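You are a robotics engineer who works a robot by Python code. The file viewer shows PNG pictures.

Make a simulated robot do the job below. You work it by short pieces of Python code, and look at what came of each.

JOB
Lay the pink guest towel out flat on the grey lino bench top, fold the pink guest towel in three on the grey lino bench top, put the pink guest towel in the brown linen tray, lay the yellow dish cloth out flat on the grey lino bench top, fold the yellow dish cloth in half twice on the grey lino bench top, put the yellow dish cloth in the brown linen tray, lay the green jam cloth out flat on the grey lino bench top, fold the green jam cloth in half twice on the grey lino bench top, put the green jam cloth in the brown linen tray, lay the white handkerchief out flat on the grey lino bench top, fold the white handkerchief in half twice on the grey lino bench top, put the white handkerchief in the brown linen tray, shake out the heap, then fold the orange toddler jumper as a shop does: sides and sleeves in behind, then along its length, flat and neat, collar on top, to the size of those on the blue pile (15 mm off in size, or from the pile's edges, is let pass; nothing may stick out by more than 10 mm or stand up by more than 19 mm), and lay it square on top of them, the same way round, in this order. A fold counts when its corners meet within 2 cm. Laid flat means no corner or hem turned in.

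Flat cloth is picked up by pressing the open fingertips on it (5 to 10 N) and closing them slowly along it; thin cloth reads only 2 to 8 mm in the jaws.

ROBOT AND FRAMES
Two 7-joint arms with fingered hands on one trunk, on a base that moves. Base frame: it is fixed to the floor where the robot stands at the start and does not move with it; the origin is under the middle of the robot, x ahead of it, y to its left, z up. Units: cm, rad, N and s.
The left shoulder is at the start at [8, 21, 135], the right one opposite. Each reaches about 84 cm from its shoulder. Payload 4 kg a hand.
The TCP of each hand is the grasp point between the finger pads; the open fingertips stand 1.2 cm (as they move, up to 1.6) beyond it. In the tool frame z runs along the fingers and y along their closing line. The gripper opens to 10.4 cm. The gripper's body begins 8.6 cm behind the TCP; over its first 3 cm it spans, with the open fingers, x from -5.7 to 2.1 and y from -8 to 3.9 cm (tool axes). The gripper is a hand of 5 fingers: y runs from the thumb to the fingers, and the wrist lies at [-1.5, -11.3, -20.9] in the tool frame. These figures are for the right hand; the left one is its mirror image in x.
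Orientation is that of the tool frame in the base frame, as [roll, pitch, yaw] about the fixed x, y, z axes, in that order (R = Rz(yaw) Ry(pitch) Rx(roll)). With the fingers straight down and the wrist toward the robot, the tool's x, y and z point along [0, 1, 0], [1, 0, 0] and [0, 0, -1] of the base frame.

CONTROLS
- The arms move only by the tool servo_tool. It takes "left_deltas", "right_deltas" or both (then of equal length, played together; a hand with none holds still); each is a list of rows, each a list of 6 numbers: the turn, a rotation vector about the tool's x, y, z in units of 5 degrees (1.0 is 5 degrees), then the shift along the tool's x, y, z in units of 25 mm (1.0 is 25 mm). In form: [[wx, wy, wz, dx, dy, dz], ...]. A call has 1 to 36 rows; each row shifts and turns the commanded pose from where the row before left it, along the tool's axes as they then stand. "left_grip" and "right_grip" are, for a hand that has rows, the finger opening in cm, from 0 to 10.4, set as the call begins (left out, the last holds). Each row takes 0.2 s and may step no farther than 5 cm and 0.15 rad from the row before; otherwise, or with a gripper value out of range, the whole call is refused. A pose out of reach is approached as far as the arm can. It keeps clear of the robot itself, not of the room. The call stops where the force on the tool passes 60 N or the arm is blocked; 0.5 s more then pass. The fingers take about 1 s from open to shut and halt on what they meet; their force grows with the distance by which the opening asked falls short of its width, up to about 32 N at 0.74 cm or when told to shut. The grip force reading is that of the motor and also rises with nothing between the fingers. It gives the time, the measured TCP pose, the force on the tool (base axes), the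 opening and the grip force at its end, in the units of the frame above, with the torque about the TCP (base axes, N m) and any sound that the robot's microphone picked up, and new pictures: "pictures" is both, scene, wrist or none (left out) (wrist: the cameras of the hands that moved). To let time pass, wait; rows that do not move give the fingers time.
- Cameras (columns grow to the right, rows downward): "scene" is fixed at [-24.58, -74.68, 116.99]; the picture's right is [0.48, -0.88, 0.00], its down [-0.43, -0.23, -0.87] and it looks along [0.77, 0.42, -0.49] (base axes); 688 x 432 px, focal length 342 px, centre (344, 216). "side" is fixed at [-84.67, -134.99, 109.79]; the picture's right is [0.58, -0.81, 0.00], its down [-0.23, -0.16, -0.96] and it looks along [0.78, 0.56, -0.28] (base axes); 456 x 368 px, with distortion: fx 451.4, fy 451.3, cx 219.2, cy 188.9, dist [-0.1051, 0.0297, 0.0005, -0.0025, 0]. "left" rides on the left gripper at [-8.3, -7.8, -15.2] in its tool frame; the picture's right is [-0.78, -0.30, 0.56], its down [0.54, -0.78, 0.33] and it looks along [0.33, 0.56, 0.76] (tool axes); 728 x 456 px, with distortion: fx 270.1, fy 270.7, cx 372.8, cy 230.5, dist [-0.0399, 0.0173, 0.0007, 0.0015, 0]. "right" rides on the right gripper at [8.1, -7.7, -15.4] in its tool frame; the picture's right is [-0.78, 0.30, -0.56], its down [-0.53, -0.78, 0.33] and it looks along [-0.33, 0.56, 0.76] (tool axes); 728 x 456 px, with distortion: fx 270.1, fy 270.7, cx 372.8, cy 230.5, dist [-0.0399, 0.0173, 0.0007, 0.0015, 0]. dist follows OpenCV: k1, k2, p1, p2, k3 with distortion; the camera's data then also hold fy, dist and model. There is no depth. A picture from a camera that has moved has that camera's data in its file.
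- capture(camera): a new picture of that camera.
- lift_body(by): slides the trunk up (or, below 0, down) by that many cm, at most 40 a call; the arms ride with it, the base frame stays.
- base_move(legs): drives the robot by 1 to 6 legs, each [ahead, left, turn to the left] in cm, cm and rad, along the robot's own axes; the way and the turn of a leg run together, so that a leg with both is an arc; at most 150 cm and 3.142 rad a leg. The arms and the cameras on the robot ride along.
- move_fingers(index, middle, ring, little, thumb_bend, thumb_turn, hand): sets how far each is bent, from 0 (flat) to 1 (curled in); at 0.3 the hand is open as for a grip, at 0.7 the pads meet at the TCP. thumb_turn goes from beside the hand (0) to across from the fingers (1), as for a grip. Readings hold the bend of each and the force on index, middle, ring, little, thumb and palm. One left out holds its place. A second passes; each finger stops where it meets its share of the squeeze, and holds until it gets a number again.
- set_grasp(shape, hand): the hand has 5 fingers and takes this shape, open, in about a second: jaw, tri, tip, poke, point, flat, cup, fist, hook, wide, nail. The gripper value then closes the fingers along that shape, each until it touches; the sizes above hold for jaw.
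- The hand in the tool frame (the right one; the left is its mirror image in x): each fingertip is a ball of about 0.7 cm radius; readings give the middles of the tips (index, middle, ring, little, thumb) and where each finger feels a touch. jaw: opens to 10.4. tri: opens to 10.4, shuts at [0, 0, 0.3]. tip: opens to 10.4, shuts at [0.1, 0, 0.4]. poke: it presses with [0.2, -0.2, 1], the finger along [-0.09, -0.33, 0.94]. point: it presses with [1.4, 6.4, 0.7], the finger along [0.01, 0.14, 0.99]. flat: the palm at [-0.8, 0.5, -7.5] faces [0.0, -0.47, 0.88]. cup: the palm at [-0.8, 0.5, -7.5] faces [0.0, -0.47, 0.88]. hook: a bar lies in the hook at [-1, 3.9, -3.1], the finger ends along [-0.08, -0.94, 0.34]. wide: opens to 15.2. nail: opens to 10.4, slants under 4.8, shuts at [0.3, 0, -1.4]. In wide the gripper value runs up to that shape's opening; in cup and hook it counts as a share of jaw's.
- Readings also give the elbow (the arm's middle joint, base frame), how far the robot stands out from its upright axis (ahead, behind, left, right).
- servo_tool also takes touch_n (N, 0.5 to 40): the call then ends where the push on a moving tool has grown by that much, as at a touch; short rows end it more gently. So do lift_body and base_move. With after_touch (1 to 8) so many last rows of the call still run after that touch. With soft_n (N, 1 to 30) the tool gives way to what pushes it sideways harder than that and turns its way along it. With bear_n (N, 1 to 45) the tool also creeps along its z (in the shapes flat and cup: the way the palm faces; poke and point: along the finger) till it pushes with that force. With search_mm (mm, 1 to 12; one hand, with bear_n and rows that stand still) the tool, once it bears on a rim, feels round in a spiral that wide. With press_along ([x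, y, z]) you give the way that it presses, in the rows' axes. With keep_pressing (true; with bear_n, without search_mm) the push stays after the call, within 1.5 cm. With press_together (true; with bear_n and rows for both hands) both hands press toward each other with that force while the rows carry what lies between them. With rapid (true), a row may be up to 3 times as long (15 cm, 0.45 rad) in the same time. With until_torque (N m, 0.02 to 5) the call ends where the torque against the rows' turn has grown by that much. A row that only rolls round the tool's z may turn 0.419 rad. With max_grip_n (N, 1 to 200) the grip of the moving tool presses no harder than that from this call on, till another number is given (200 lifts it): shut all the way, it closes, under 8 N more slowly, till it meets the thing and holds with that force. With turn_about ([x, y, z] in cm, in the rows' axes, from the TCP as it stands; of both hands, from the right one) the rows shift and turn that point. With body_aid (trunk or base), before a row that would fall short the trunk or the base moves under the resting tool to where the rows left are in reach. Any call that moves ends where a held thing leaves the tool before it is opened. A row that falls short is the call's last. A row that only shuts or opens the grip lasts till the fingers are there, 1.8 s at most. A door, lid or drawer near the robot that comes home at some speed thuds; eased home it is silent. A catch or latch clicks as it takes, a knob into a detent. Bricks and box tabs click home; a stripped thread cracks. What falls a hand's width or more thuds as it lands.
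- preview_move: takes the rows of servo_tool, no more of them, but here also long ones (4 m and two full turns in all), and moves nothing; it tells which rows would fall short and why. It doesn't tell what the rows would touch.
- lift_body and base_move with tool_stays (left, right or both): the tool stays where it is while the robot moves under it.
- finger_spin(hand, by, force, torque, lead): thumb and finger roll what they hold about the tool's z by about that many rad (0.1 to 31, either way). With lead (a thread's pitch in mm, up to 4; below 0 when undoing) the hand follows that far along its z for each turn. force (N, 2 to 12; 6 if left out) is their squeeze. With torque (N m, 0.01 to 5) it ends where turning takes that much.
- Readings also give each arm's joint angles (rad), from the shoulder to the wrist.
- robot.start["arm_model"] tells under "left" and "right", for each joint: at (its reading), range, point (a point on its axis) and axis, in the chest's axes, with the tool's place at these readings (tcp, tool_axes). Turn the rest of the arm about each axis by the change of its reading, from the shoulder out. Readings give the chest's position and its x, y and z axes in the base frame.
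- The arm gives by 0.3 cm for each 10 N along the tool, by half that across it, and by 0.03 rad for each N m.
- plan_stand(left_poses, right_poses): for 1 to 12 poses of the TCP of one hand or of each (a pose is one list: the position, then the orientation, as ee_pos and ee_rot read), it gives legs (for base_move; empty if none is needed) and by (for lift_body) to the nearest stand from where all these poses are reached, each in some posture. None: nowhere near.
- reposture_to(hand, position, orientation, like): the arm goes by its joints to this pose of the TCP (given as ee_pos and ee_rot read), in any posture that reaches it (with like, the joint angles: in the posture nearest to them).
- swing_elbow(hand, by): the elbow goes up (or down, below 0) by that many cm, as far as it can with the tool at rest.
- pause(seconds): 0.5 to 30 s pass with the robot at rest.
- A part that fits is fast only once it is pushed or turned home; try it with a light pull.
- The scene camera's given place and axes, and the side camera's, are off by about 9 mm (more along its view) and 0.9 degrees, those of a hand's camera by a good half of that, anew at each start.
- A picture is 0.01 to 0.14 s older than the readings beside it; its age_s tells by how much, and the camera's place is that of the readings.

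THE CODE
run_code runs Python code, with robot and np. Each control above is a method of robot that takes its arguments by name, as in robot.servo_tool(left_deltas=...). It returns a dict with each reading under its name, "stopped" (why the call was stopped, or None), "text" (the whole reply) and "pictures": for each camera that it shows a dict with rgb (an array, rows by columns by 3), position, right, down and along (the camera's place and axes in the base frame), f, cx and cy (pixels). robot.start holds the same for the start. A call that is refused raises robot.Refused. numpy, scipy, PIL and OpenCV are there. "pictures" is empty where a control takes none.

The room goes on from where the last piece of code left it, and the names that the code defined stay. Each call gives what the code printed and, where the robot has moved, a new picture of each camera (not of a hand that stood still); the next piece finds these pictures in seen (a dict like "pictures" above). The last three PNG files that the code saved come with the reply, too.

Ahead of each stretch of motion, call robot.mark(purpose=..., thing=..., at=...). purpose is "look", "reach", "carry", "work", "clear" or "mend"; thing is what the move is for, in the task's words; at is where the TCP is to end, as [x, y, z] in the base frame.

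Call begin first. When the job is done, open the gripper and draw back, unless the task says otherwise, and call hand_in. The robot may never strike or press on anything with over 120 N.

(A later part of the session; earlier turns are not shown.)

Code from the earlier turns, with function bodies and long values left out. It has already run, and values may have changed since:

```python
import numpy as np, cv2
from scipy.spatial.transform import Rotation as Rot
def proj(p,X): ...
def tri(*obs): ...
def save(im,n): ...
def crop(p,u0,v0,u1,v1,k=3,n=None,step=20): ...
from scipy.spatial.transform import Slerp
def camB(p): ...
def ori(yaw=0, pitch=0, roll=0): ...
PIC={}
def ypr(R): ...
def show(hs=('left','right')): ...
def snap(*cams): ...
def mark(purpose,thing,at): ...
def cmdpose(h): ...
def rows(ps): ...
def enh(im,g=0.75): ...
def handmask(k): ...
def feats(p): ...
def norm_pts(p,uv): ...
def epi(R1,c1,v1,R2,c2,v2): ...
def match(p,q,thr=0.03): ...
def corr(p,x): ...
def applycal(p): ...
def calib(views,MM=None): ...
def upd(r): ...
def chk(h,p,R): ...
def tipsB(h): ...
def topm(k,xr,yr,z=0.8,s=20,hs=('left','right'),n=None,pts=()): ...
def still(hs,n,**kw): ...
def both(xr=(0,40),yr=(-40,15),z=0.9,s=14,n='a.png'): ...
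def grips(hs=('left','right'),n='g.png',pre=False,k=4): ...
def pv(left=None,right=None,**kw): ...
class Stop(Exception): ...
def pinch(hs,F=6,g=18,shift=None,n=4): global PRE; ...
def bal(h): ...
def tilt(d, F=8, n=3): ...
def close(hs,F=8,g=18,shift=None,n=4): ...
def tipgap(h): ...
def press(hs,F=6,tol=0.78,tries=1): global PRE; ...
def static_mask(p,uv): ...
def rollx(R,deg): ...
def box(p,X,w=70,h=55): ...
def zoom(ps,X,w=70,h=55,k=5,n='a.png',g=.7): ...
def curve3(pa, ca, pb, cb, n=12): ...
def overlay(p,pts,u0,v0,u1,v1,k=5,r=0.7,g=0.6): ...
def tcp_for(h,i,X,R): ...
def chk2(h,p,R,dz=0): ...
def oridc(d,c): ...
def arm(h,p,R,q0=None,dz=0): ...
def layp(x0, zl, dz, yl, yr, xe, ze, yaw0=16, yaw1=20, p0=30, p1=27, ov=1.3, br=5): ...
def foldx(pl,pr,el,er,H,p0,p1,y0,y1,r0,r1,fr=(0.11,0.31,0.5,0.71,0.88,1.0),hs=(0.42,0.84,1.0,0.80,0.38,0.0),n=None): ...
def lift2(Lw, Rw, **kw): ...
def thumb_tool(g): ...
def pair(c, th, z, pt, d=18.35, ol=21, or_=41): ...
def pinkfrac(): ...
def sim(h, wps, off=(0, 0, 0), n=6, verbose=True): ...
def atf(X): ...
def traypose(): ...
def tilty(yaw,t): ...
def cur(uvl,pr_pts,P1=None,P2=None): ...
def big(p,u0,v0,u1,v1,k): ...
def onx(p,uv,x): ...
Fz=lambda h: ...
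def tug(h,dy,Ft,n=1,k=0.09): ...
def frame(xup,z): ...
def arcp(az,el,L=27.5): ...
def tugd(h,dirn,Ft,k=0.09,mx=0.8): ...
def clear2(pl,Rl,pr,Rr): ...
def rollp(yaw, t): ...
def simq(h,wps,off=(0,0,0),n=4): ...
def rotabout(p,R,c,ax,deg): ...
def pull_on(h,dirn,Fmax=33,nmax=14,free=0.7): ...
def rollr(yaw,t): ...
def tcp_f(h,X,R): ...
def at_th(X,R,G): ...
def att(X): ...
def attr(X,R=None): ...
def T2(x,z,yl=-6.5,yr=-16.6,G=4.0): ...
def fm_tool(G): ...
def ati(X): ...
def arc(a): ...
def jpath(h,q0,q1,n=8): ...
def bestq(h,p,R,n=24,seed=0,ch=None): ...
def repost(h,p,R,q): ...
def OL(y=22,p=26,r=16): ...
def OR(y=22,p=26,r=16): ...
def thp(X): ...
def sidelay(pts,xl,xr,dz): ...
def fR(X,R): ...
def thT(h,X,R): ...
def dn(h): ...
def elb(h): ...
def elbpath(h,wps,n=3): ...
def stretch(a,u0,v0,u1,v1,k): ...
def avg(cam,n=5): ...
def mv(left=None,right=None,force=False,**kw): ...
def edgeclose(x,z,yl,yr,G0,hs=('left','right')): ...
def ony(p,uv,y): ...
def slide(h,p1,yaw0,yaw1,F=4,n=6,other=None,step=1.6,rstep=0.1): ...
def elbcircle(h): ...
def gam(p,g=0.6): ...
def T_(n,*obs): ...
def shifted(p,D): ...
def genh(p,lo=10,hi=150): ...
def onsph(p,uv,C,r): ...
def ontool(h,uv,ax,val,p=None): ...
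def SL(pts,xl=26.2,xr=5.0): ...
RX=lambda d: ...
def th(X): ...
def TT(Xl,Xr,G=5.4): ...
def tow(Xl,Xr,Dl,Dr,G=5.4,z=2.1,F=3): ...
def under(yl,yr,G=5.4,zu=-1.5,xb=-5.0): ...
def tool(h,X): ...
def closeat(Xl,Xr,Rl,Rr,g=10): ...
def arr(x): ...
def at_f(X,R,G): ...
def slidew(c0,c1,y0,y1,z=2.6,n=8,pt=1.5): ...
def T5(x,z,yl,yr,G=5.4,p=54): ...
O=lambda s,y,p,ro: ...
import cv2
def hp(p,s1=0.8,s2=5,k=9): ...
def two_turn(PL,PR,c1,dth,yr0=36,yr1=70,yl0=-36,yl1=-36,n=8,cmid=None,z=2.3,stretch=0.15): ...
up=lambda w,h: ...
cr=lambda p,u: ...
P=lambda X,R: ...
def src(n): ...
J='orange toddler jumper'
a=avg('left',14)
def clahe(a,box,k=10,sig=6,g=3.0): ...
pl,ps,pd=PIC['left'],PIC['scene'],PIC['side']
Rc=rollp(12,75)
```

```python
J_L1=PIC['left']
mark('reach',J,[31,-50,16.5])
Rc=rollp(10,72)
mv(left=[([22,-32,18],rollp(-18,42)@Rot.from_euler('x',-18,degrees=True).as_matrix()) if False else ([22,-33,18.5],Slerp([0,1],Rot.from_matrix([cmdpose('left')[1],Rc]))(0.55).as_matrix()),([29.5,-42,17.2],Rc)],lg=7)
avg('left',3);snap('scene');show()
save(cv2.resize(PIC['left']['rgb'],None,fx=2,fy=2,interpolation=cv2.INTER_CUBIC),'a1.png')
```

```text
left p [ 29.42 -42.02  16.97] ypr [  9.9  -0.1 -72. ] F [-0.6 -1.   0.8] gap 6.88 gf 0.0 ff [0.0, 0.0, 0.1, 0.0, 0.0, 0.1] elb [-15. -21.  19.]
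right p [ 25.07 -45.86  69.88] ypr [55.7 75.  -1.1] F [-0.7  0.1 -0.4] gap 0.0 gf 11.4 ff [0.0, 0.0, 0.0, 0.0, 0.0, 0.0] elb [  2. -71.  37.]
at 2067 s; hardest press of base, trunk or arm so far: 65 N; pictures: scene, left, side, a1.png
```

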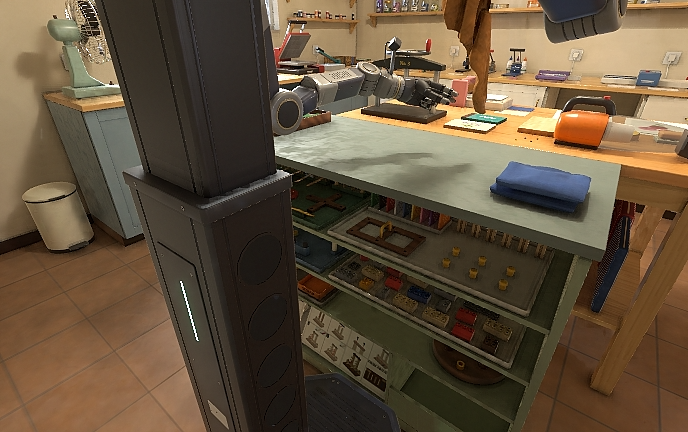

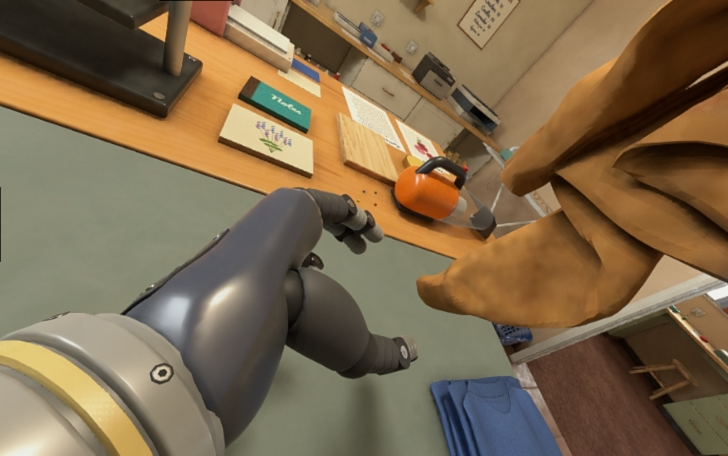

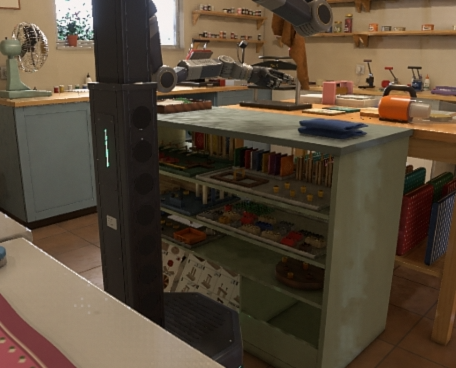

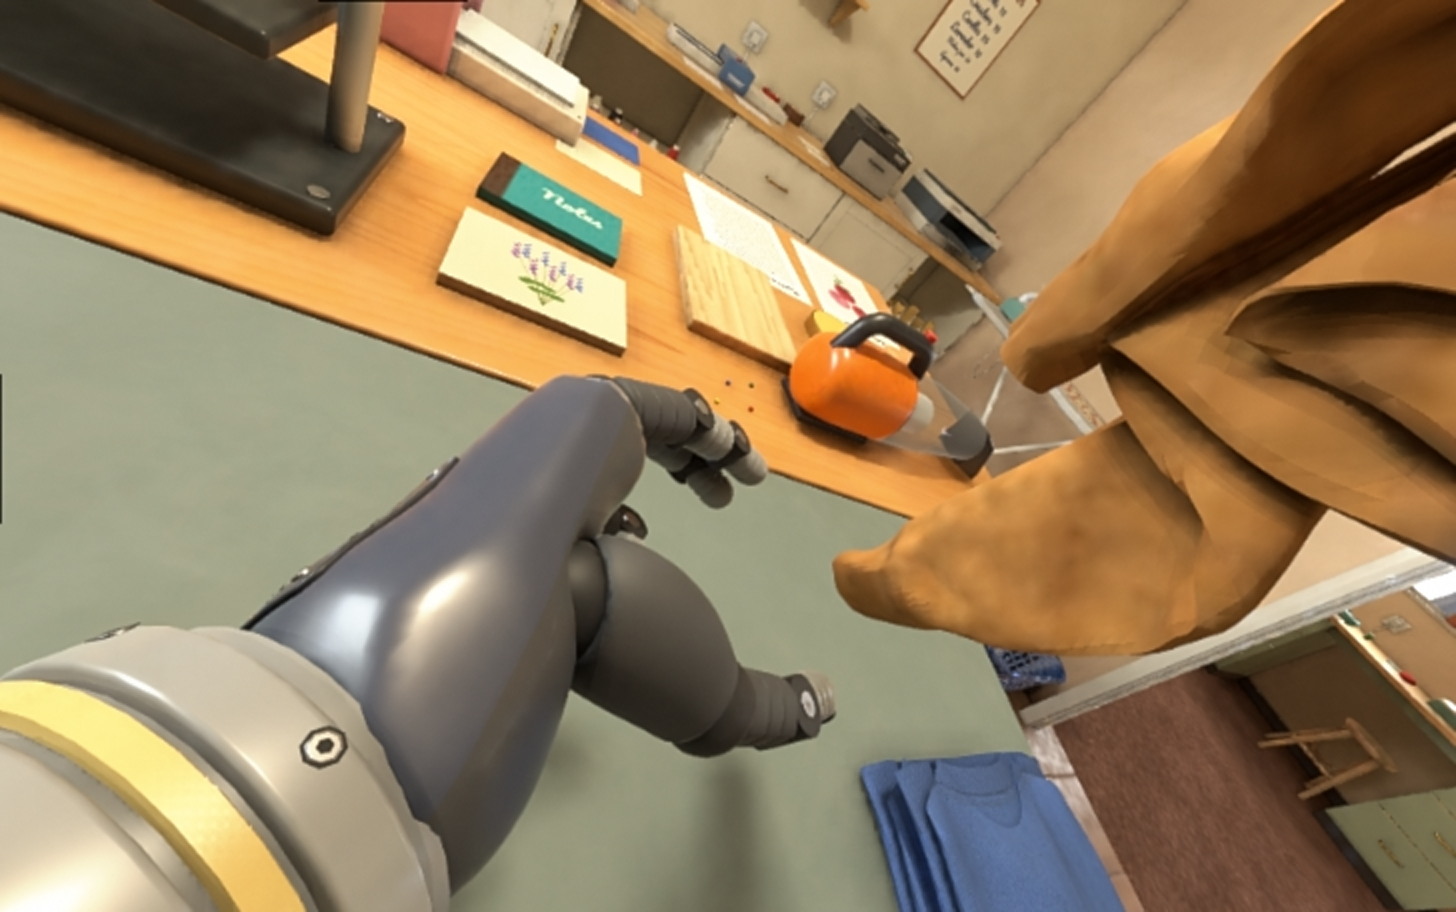

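```python
a=avg('left',8); J_L2=PIC['left']
crop(gam(PIC['left'],0.8),490,0,728,230,k=7,n='a1.png')
save(clahe(a,(490,60,728,335),k=6,sig=3,g=7),'b1.png')
crop(gam(PIC['left'],0.8),405,200,728,340,k=6,n='c1.png')
```

```text
at 2067 s; hardest press of base, trunk or arm so far: 65 N; pictures: a1.png, b1.png, c1.png
```

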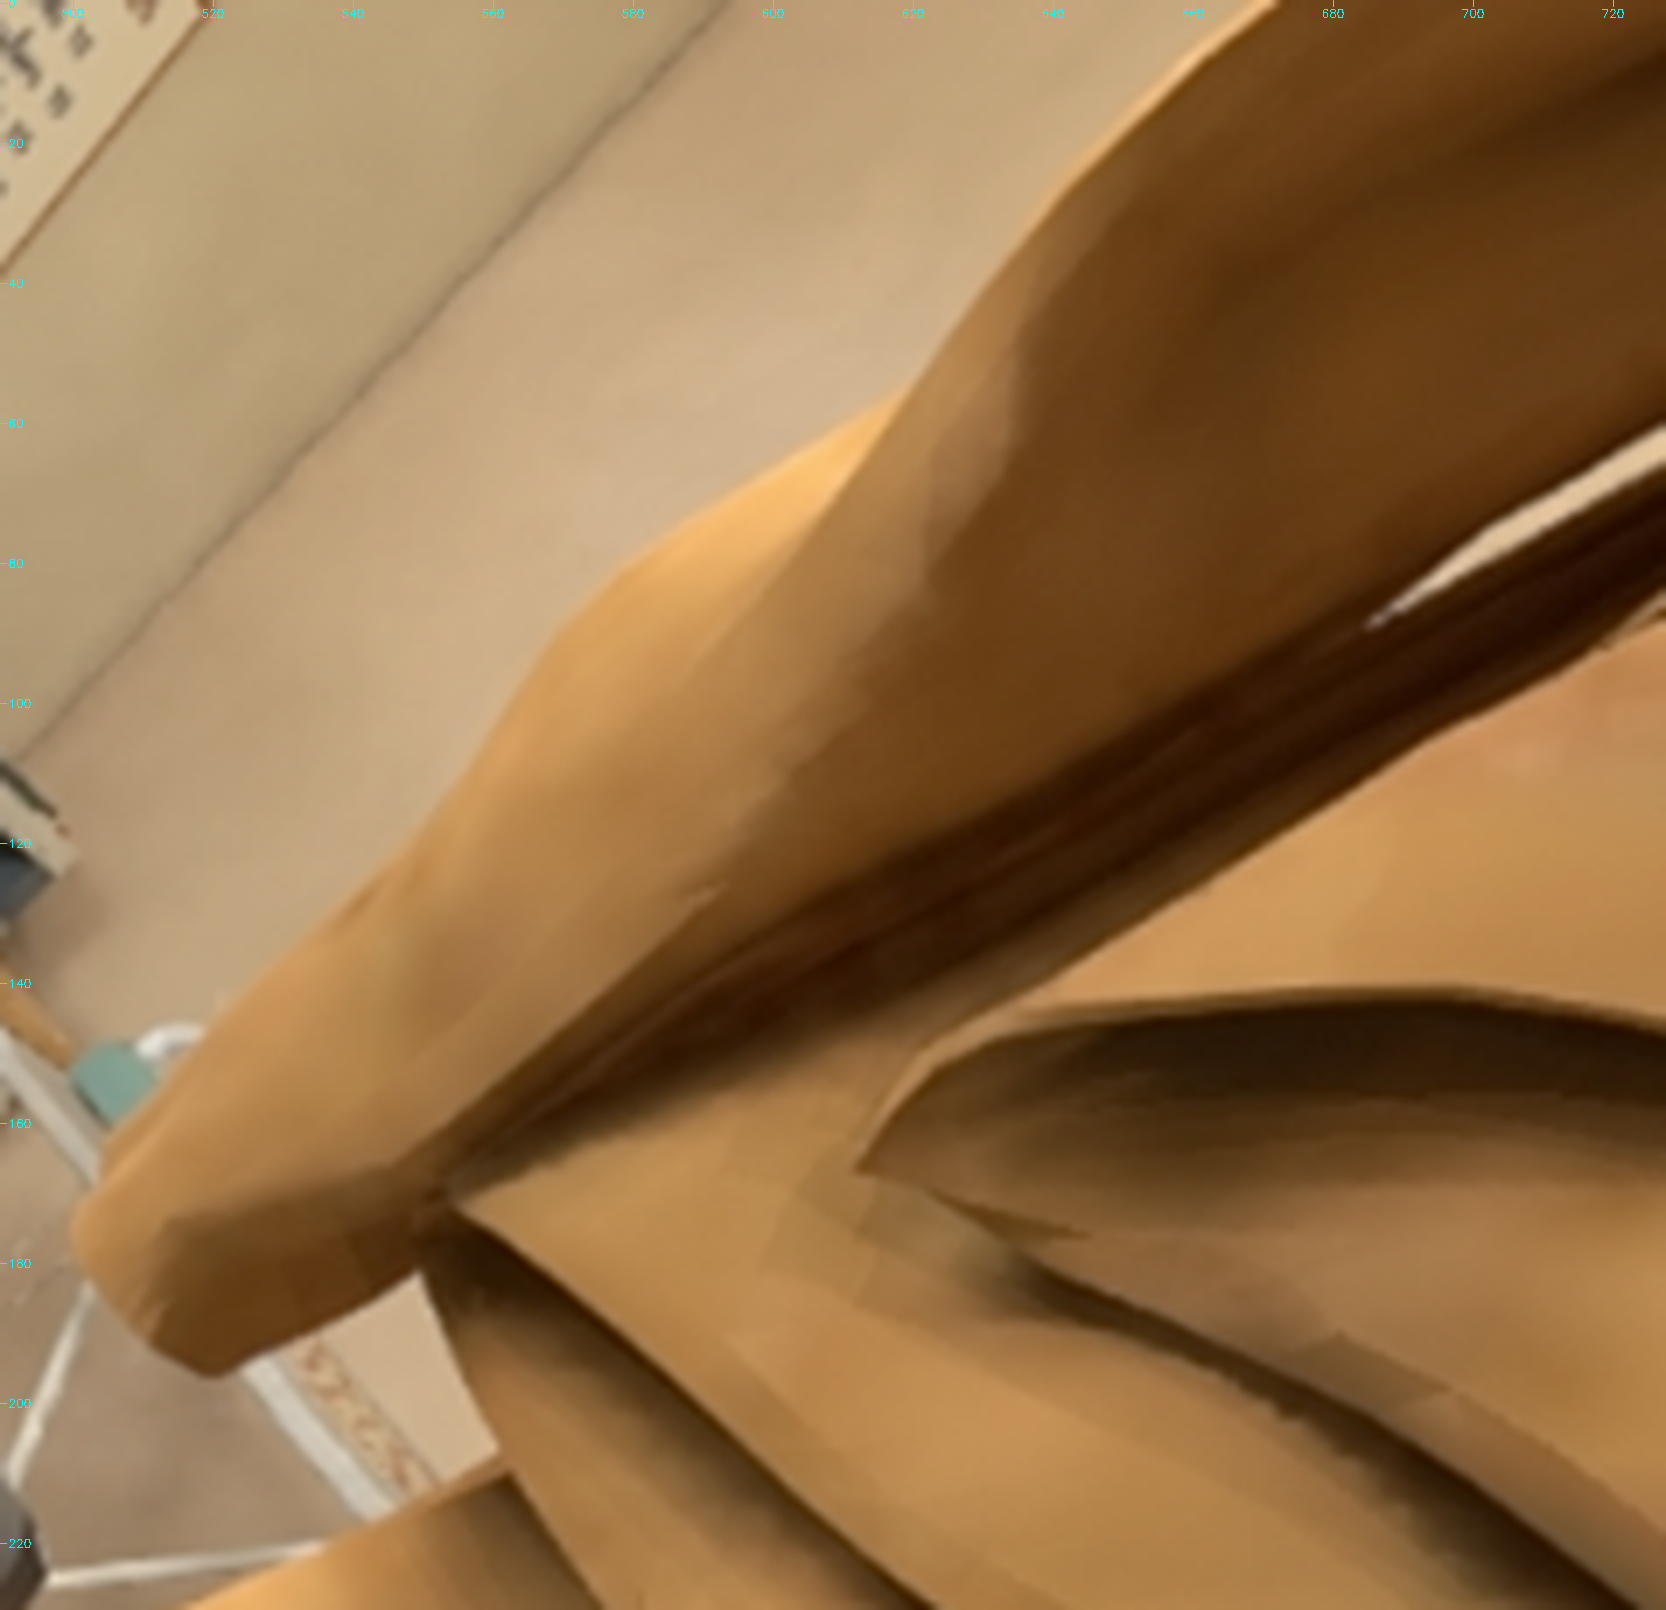

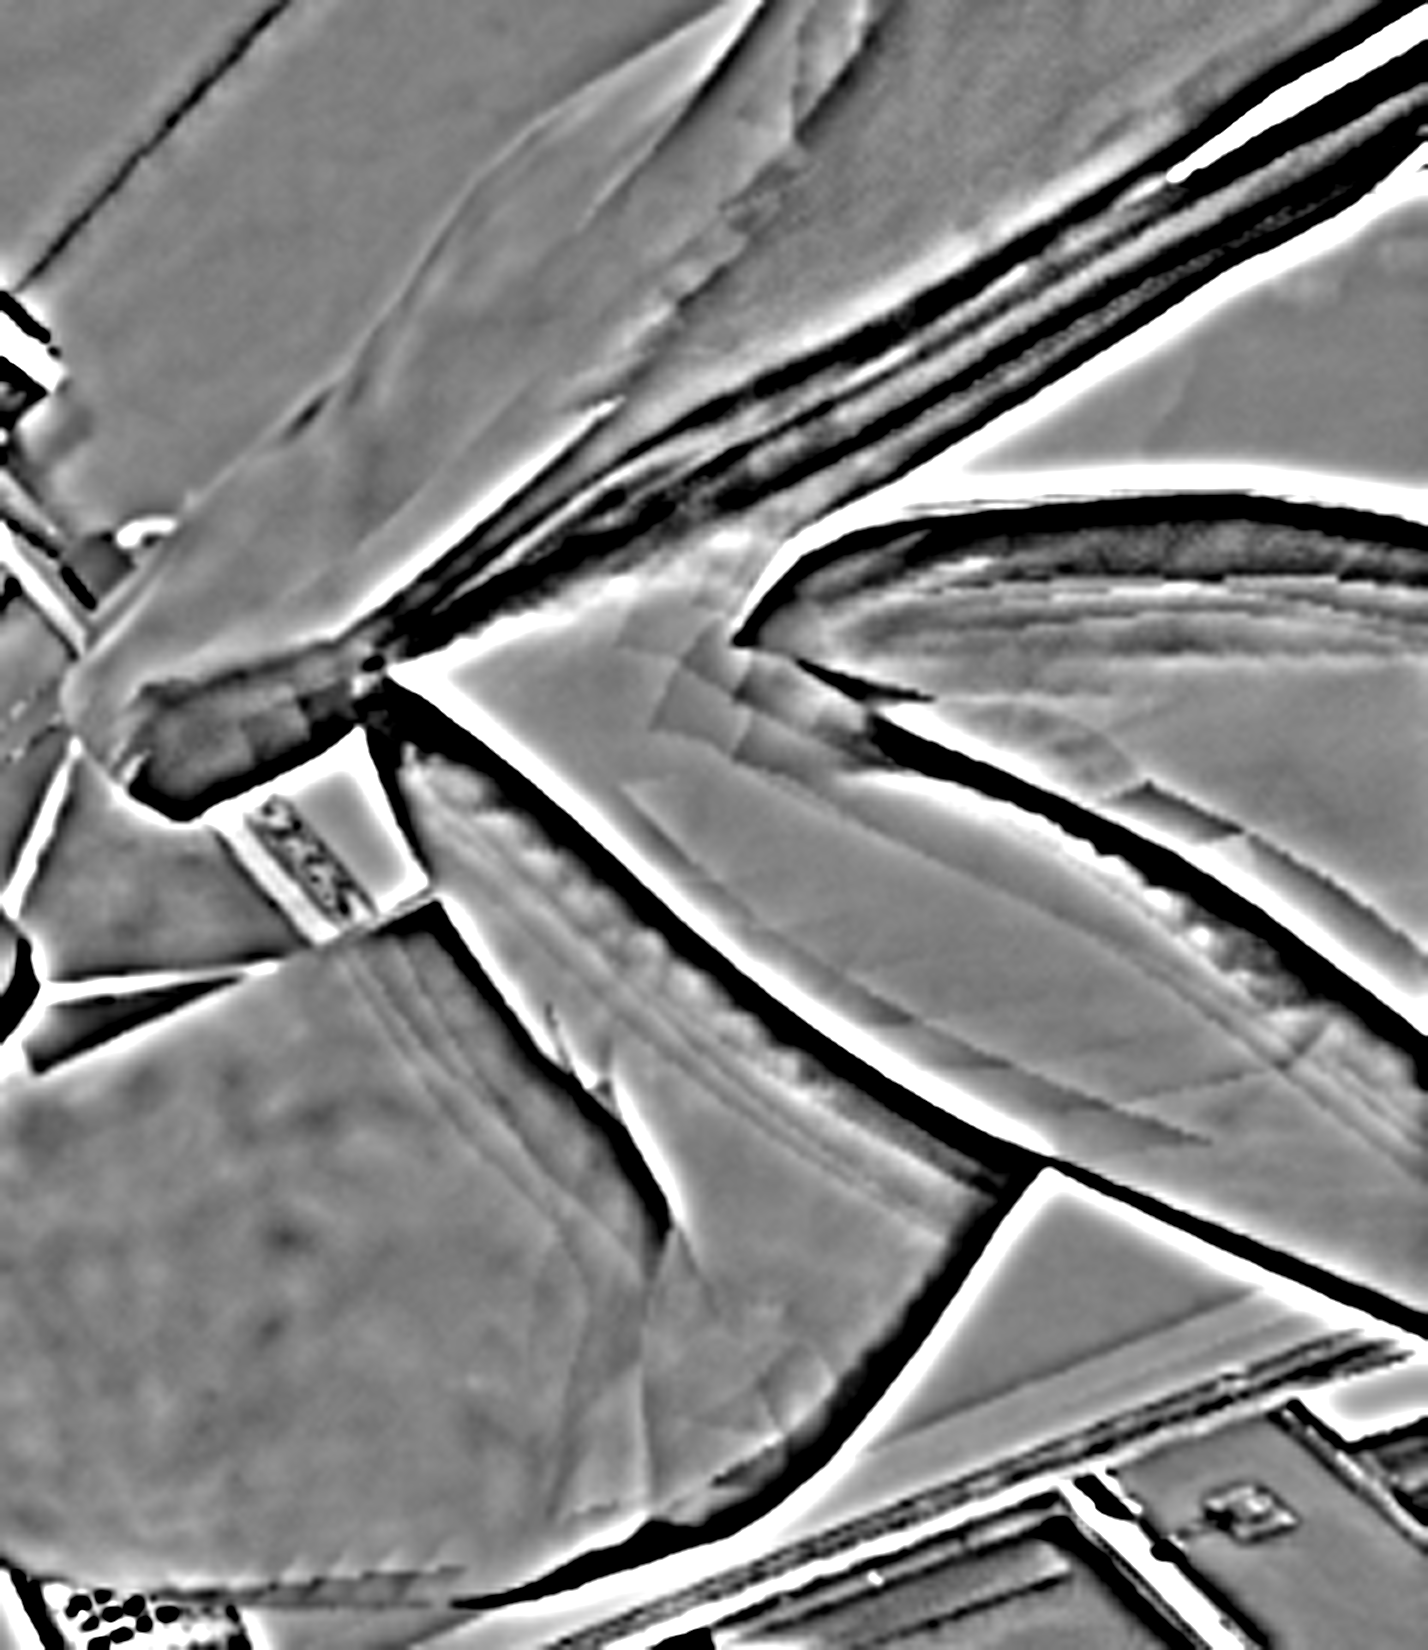

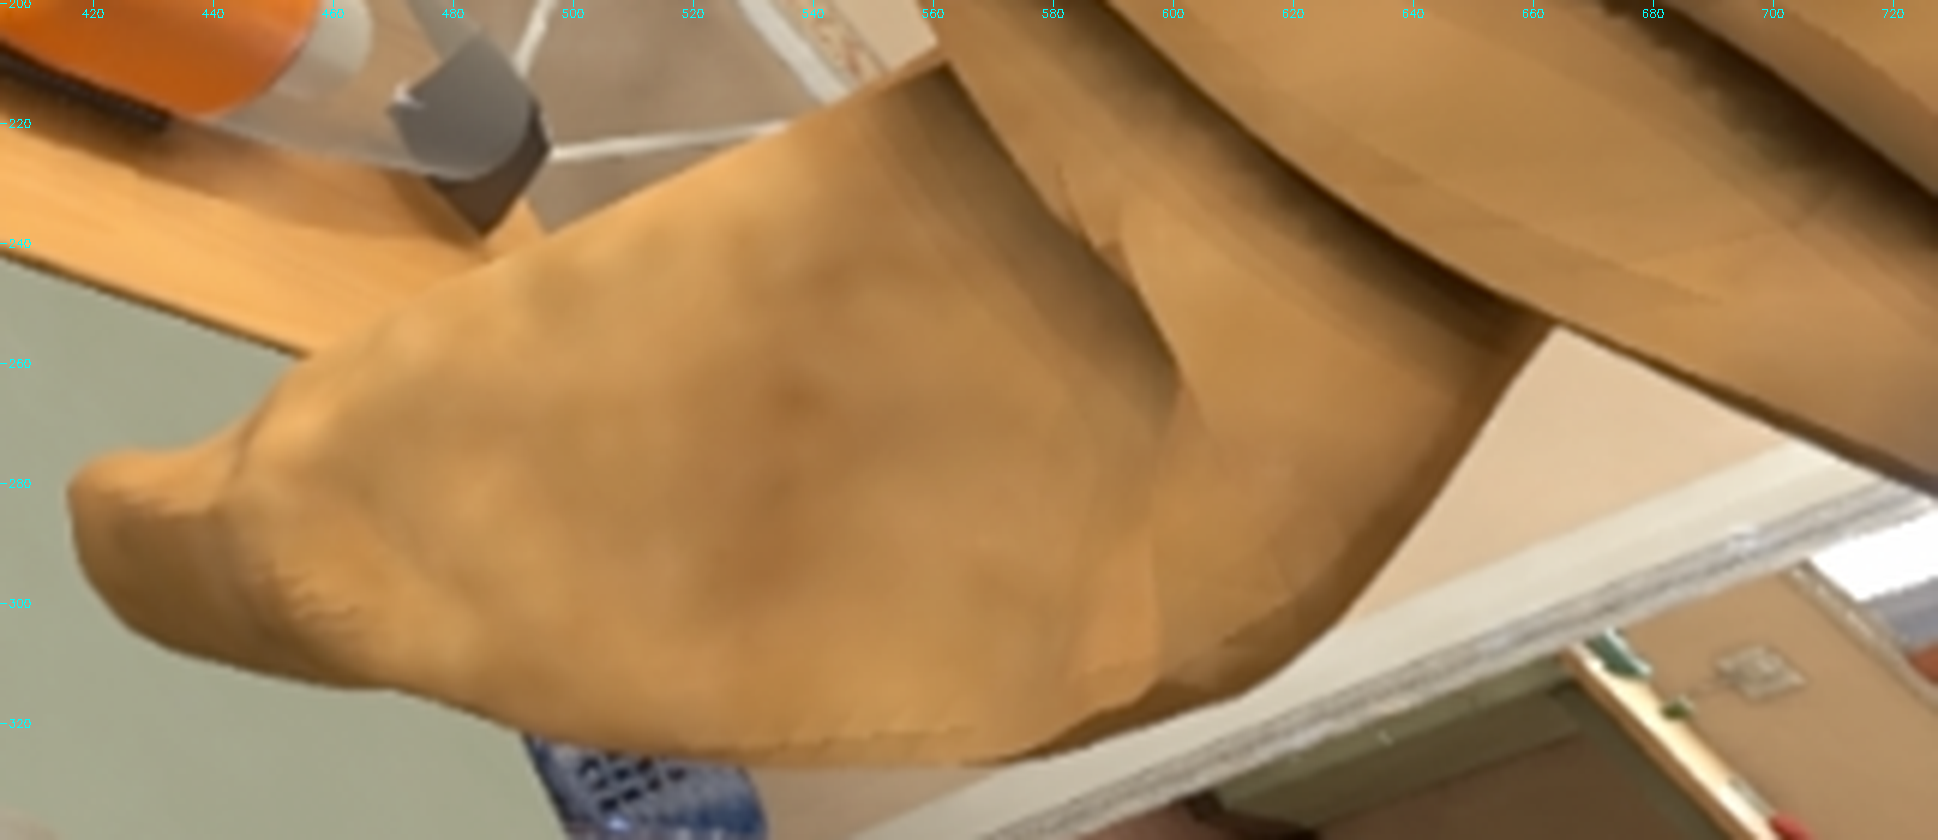

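```python
T_('cuffA',(J_L1,(445,235.5)),(J_L2,(417,280)))
T_('cuffB',(J_L1,(461,227.5)),(J_L2,(427,305)))
T_('end2',(J_L1,(393,187)),(J_L2,(501,176)))
T_('end2b',(J_L1,(401,175)),(J_L2,(520,196)))
T_('tip1',(J_L1,(388,170)),(J_L2,(553,172)))
T_('tip2',(J_L1,(378,156)),(J_L2,(612,166)))
T_('notch',(J_L1,(407,166)),(J_L2,(562,209)))
print(tipsB('left').round(1))
```

```text
cuffA [ 33.4 -50.1  13.8] [0.06, 0.06]
cuffB [ 30.8 -51.4  13.5] [0.44, 0.44]
end2 [ 35.1 -48.7  26.1] [0.01, 0.01]
end2b [ 32.8 -49.4  26.6] [0.42, 0.42]
tip1 [ 30.9 -46.4  28.8] [0.05, 0.05]
tip2 [ 27.1 -43.2  30.8] [0.19, 0.19]
notch [ 30.5 -49.8  27.6] [0.06, 0.06]
[[ 33.7 -42.   17.7]
 [ 33.5 -41.4  16. ]
 [ 27.7 -36.2  16.2]
 [ 27.4 -35.2  15.4]
 [ 25.2 -43.1  16.9]]
at 2067 s; hardest press of base, trunk or arm so far: 65 N; pictures: none, as the robot has not moved
```

```python
mv(left=[([31.8,-50.7,15.6],Rc)],step=2.5)
snap('left'); p0=PIC['left']
still(['left'],9,left_grip=0,max_grip_n=12)
show(); print(tipgap('left')); snap('left')
save(np.hstack([cv2.resize(p['rgb'][160:400,280:560],None,fx=3,fy=3,interpolation=cv2.INTER_CUBIC) for p in(p0,PIC['left'])]),'a1.png')
```

```text
left p [ 31.78 -50.57  15.52] ypr [  9.9  -0.1 -71.9] F [ 0.7 -0.4  0.3] gap 0.0 gf 11.9 ff [0.1, 0.0, 0.0, 0.0, 0.0, 0.0] elb [-12. -24.  20.]
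right p [ 25.08 -45.88  69.87] ypr [55.4 75.  -0.9] F [ 0.  -0.1 -0.7] gap 0.0 gf 12.5 ff [0.0, 0.1, 0.0, 0.0, 0.1, 0.0] elb [  2. -71.  37.]
[1.28, 0.88]
at 2072 s; hardest press of base, trunk or arm so far: 65 N; pictures: scene, left, side, a1.png
```

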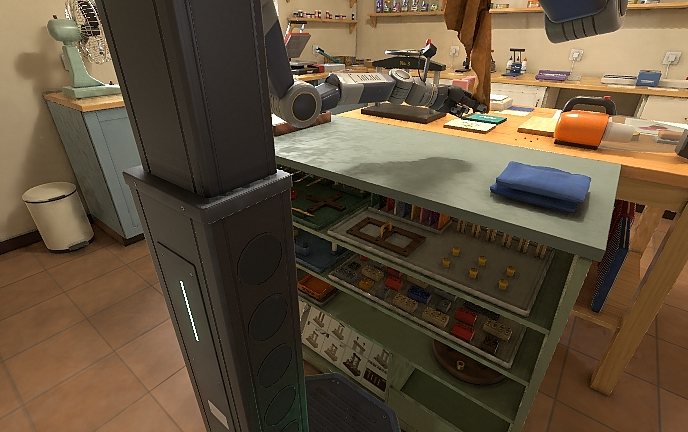

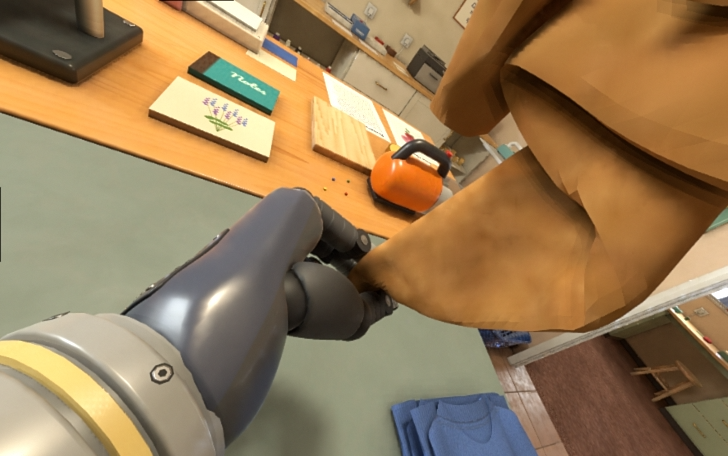

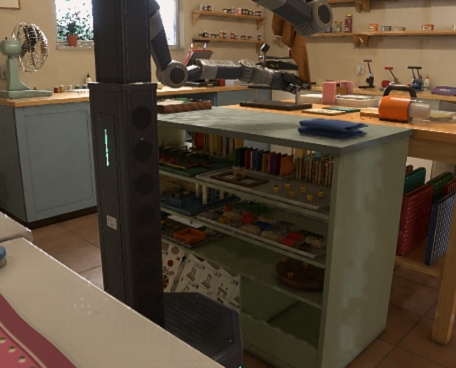

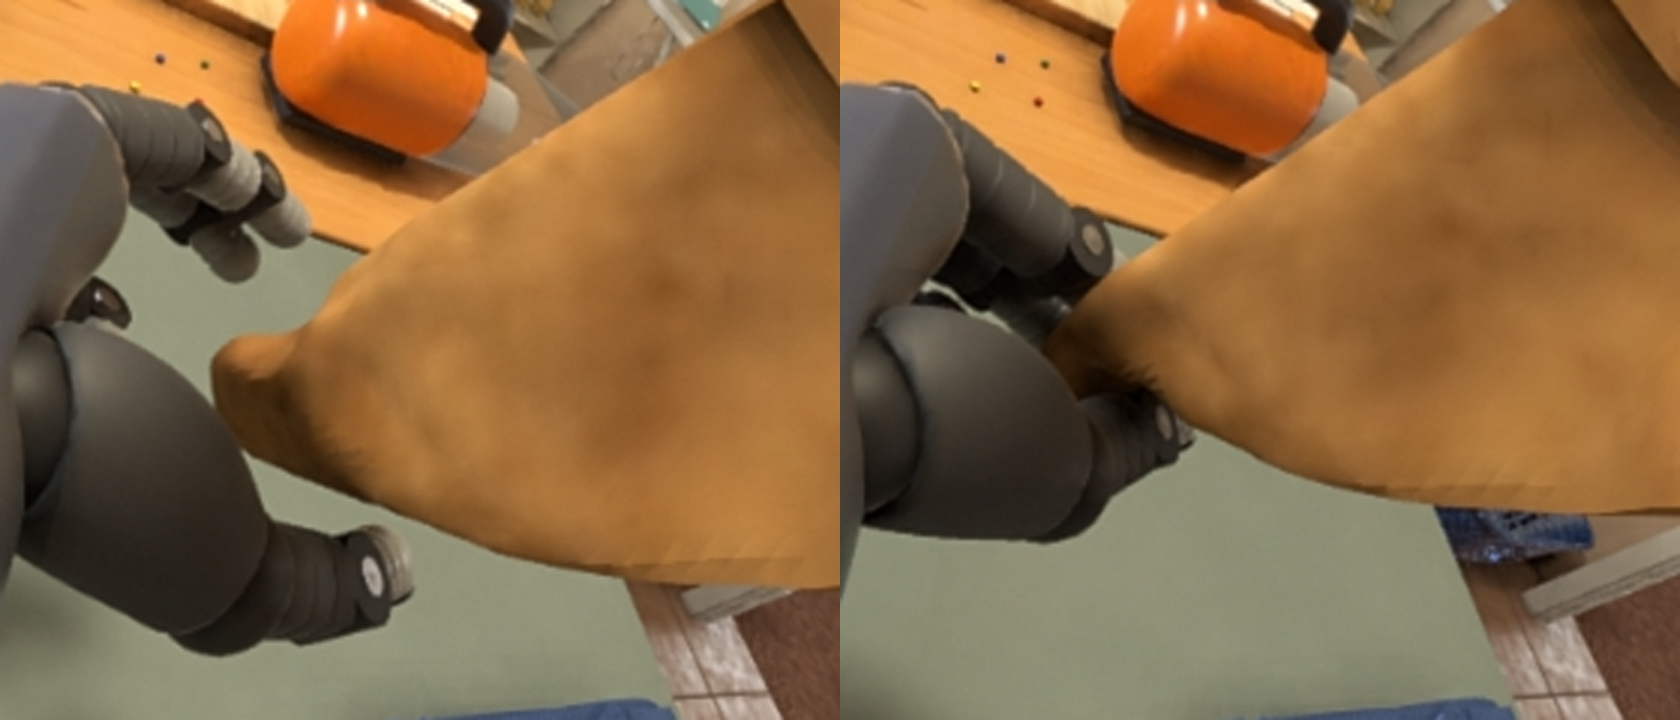

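```python
mark('work',J,[24,-17,42])
def sl(Ra,Rb,t): return Slerp([0,1],Rot.from_matrix([Ra,Rb]))(t).as_matrix()
pl0,Rl0=cmdpose('left'); pr0,Rr0=cmdpose('right')
Rl1,Rr1=ori(-48,24,0),ori(48,24,0)
Lw=[];Rw=[]
for t in(0.25,0.5,0.75,1.0):
    a=np.radians(-5+95*t); c=(pl0+pr0)/2*(1-t)+np.array([24,-43,42])*t; d=np.array([3.3*(1-t),np.sin(a)*25.5,-np.cos(a)*25.5])
    Lw.append((c+d,sl(Rl0,Rl1,t))); Rw.append((c-d,sl(Rr0,Rr1,t)))
mv(left=Lw,right=Rw,step=3.5)
upd(robot.pause(seconds=1.0))
avg('left',2);avg('right',2);snap('scene','side');show()
save(np.hstack([PIC['left']['rgb'],PIC['right']['rgb']]),'a1.png')
crop(PIC['scene'],340,0,620,180,k=6,n='b1.png')
```

```text
left p [ 23.87 -17.7   42.27] ypr [-48.   24.3  -0. ] F [ 0.1 -1.1 -1. ] gap 0.0 gf 12.5 ff [0.0, 0.1, 0.0, 0.1, 0.1, 0.1] elb [-5. -6. 32.]
right p [ 24.02 -68.6   42.14] ypr [48.4 23.6  0.1] F [ 0.   1.2 -0.9] gap 0.0 gf 12.3 ff [0.0, 0.0, 0.0, 0.1, 0.1, 0.0] elb [ -6. -83.  33.]
at 2079 s; hardest press of base, trunk or arm so far: 65 N; pictures: scene, right, left, side, a1.png, b1.png
```

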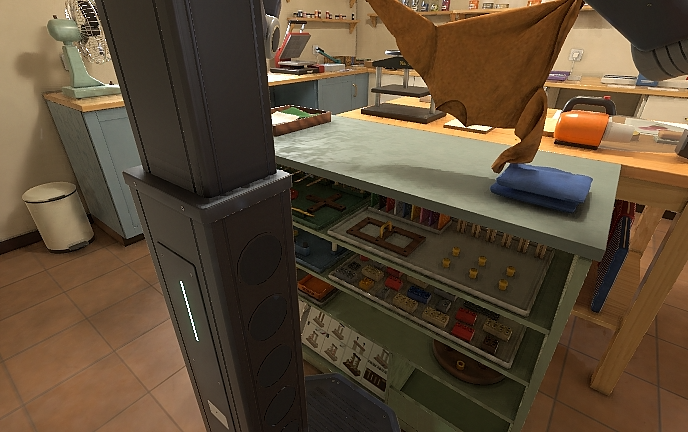

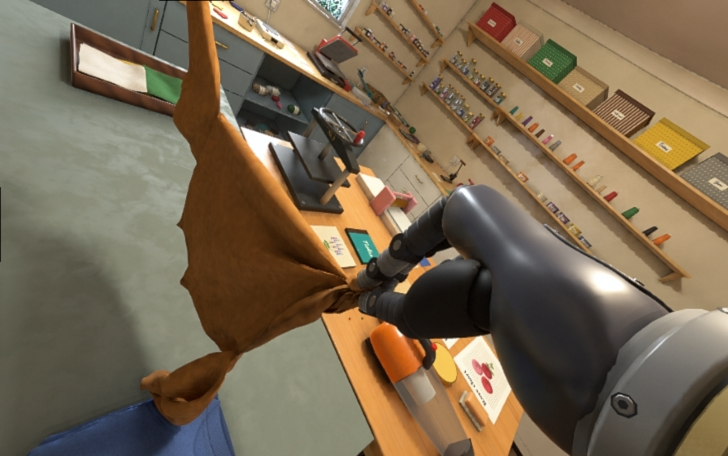

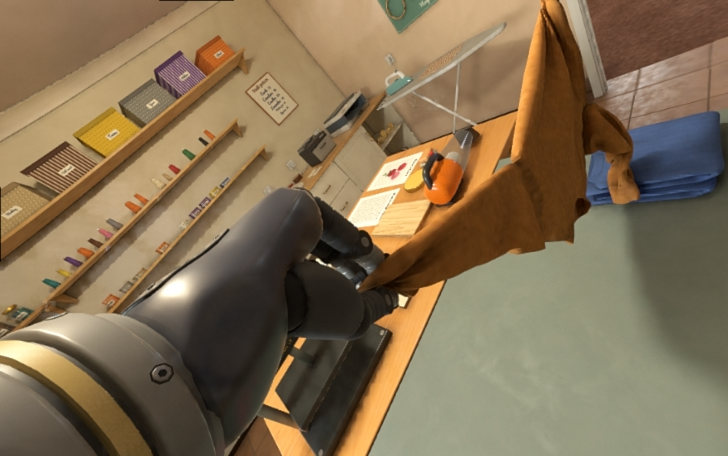

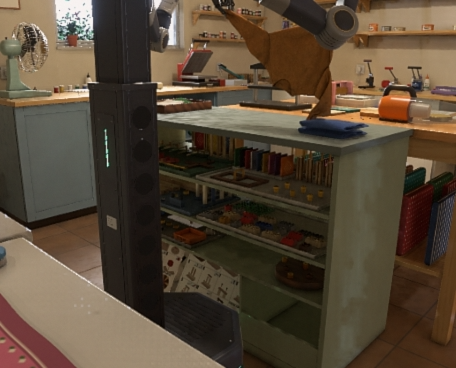

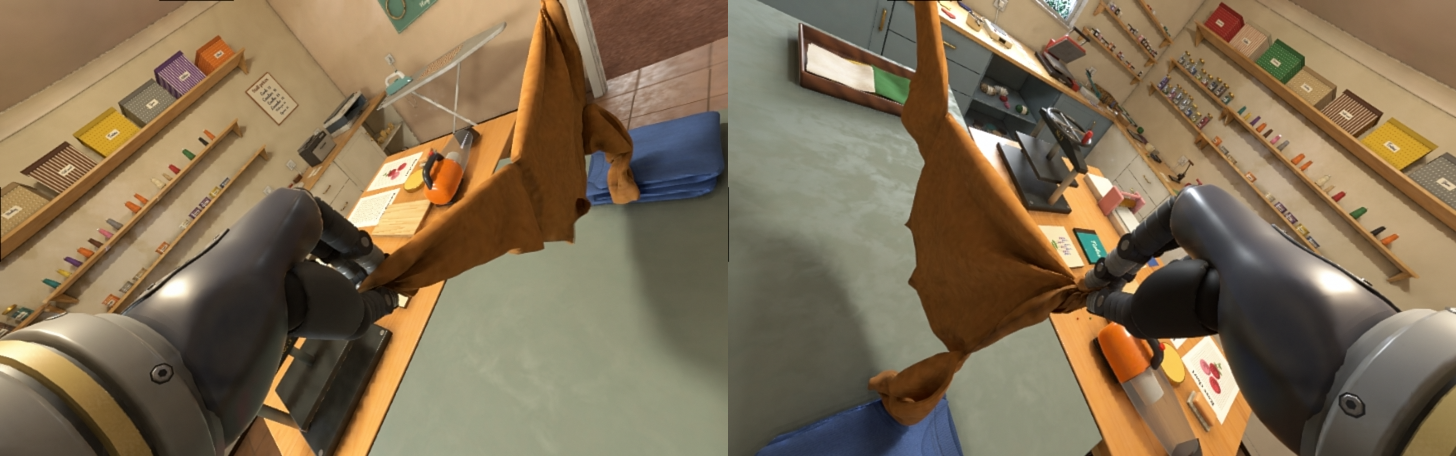

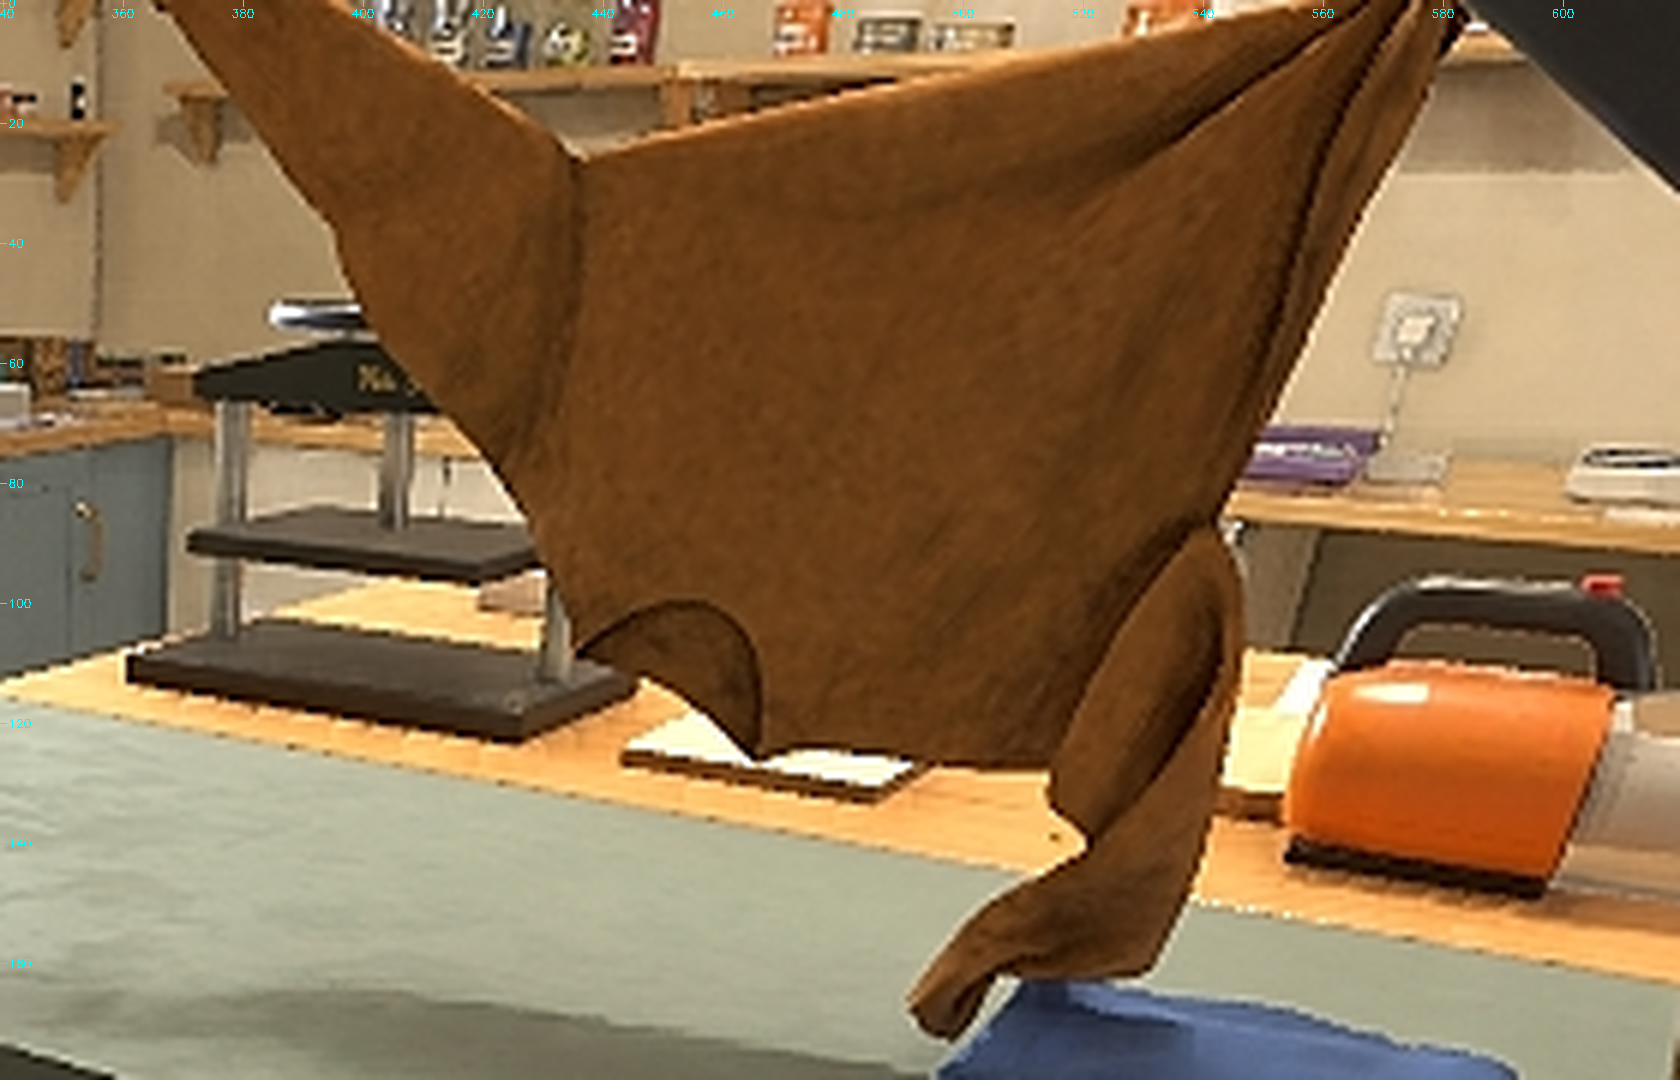

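```python
avg('scene',6);avg('left',4);avg('right',4);avg('side',4)
J_S3,J_L3,J_R3=PIC['scene'],PIC['left'],PIC['right']
def front(p,x,yr,zr,s=14,grid=5):
    ys=np.arange(yr[1],yr[0],-1/s); zs=np.arange(zr[1],zr[0],-1/s)
    Z,Y=np.meshgrid(zs,ys,indexing='ij'); uv=proj(p,np.stack([np.full_like(Z,x),Y,Z],-1)).astype(np.float32)
    im=cv2.remap(p['rgb'],uv[...,0],uv[...,1],cv2.INTER_CUBIC); ov=im.copy()
    for z in np.arange(np.ceil(zr[0]/grid)*grid,zr[1],grid):
        r=int(round((zr[1]-z)*s)); cv2.line(ov,(0,r),(im.shape[1],r),(255,255,255),1); cv2.putText(im,'%d'%z,(2,r+4),0,0.42,(0,255,255),1);cv2.putText(ov,'%d'%z,(2,r+4),0,0.42,(0,255,255),1)
    for y in np.arange(np.ceil(yr[0]/grid)*grid,yr[1],grid):
        c=int(round((yr[1]-y)*s)); cv2.line(ov,(c,0),(c,im.shape[0]),(255,255,255),1); cv2.putText(im,'%d'%y,(c-10,12),0,0.42,(0,255,255),1);cv2.putText(ov,'%d'%y,(c-10,12),0,0.42,(0,255,255),1)
    return cv2.addWeighted(im,0.78,ov,0.22,0)
save(np.hstack([front(gam(J_S3,.7),24,(-74,-12),(0,46),s=16),front(gam(J_R3,.7),24,(-74,-12),(0,46),s=16)]),'a1.png')
crop(gam(J_L3,.7),480,0,660,265,k=6,n='b1.png')
crop(gam(J_R3,.7),130,90,380,440,k=5,n='c1.png')
```

```text
at 2079 s; hardest press of base, trunk or arm so far: 65 N; pictures: a1.png, b1.png, c1.png
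```

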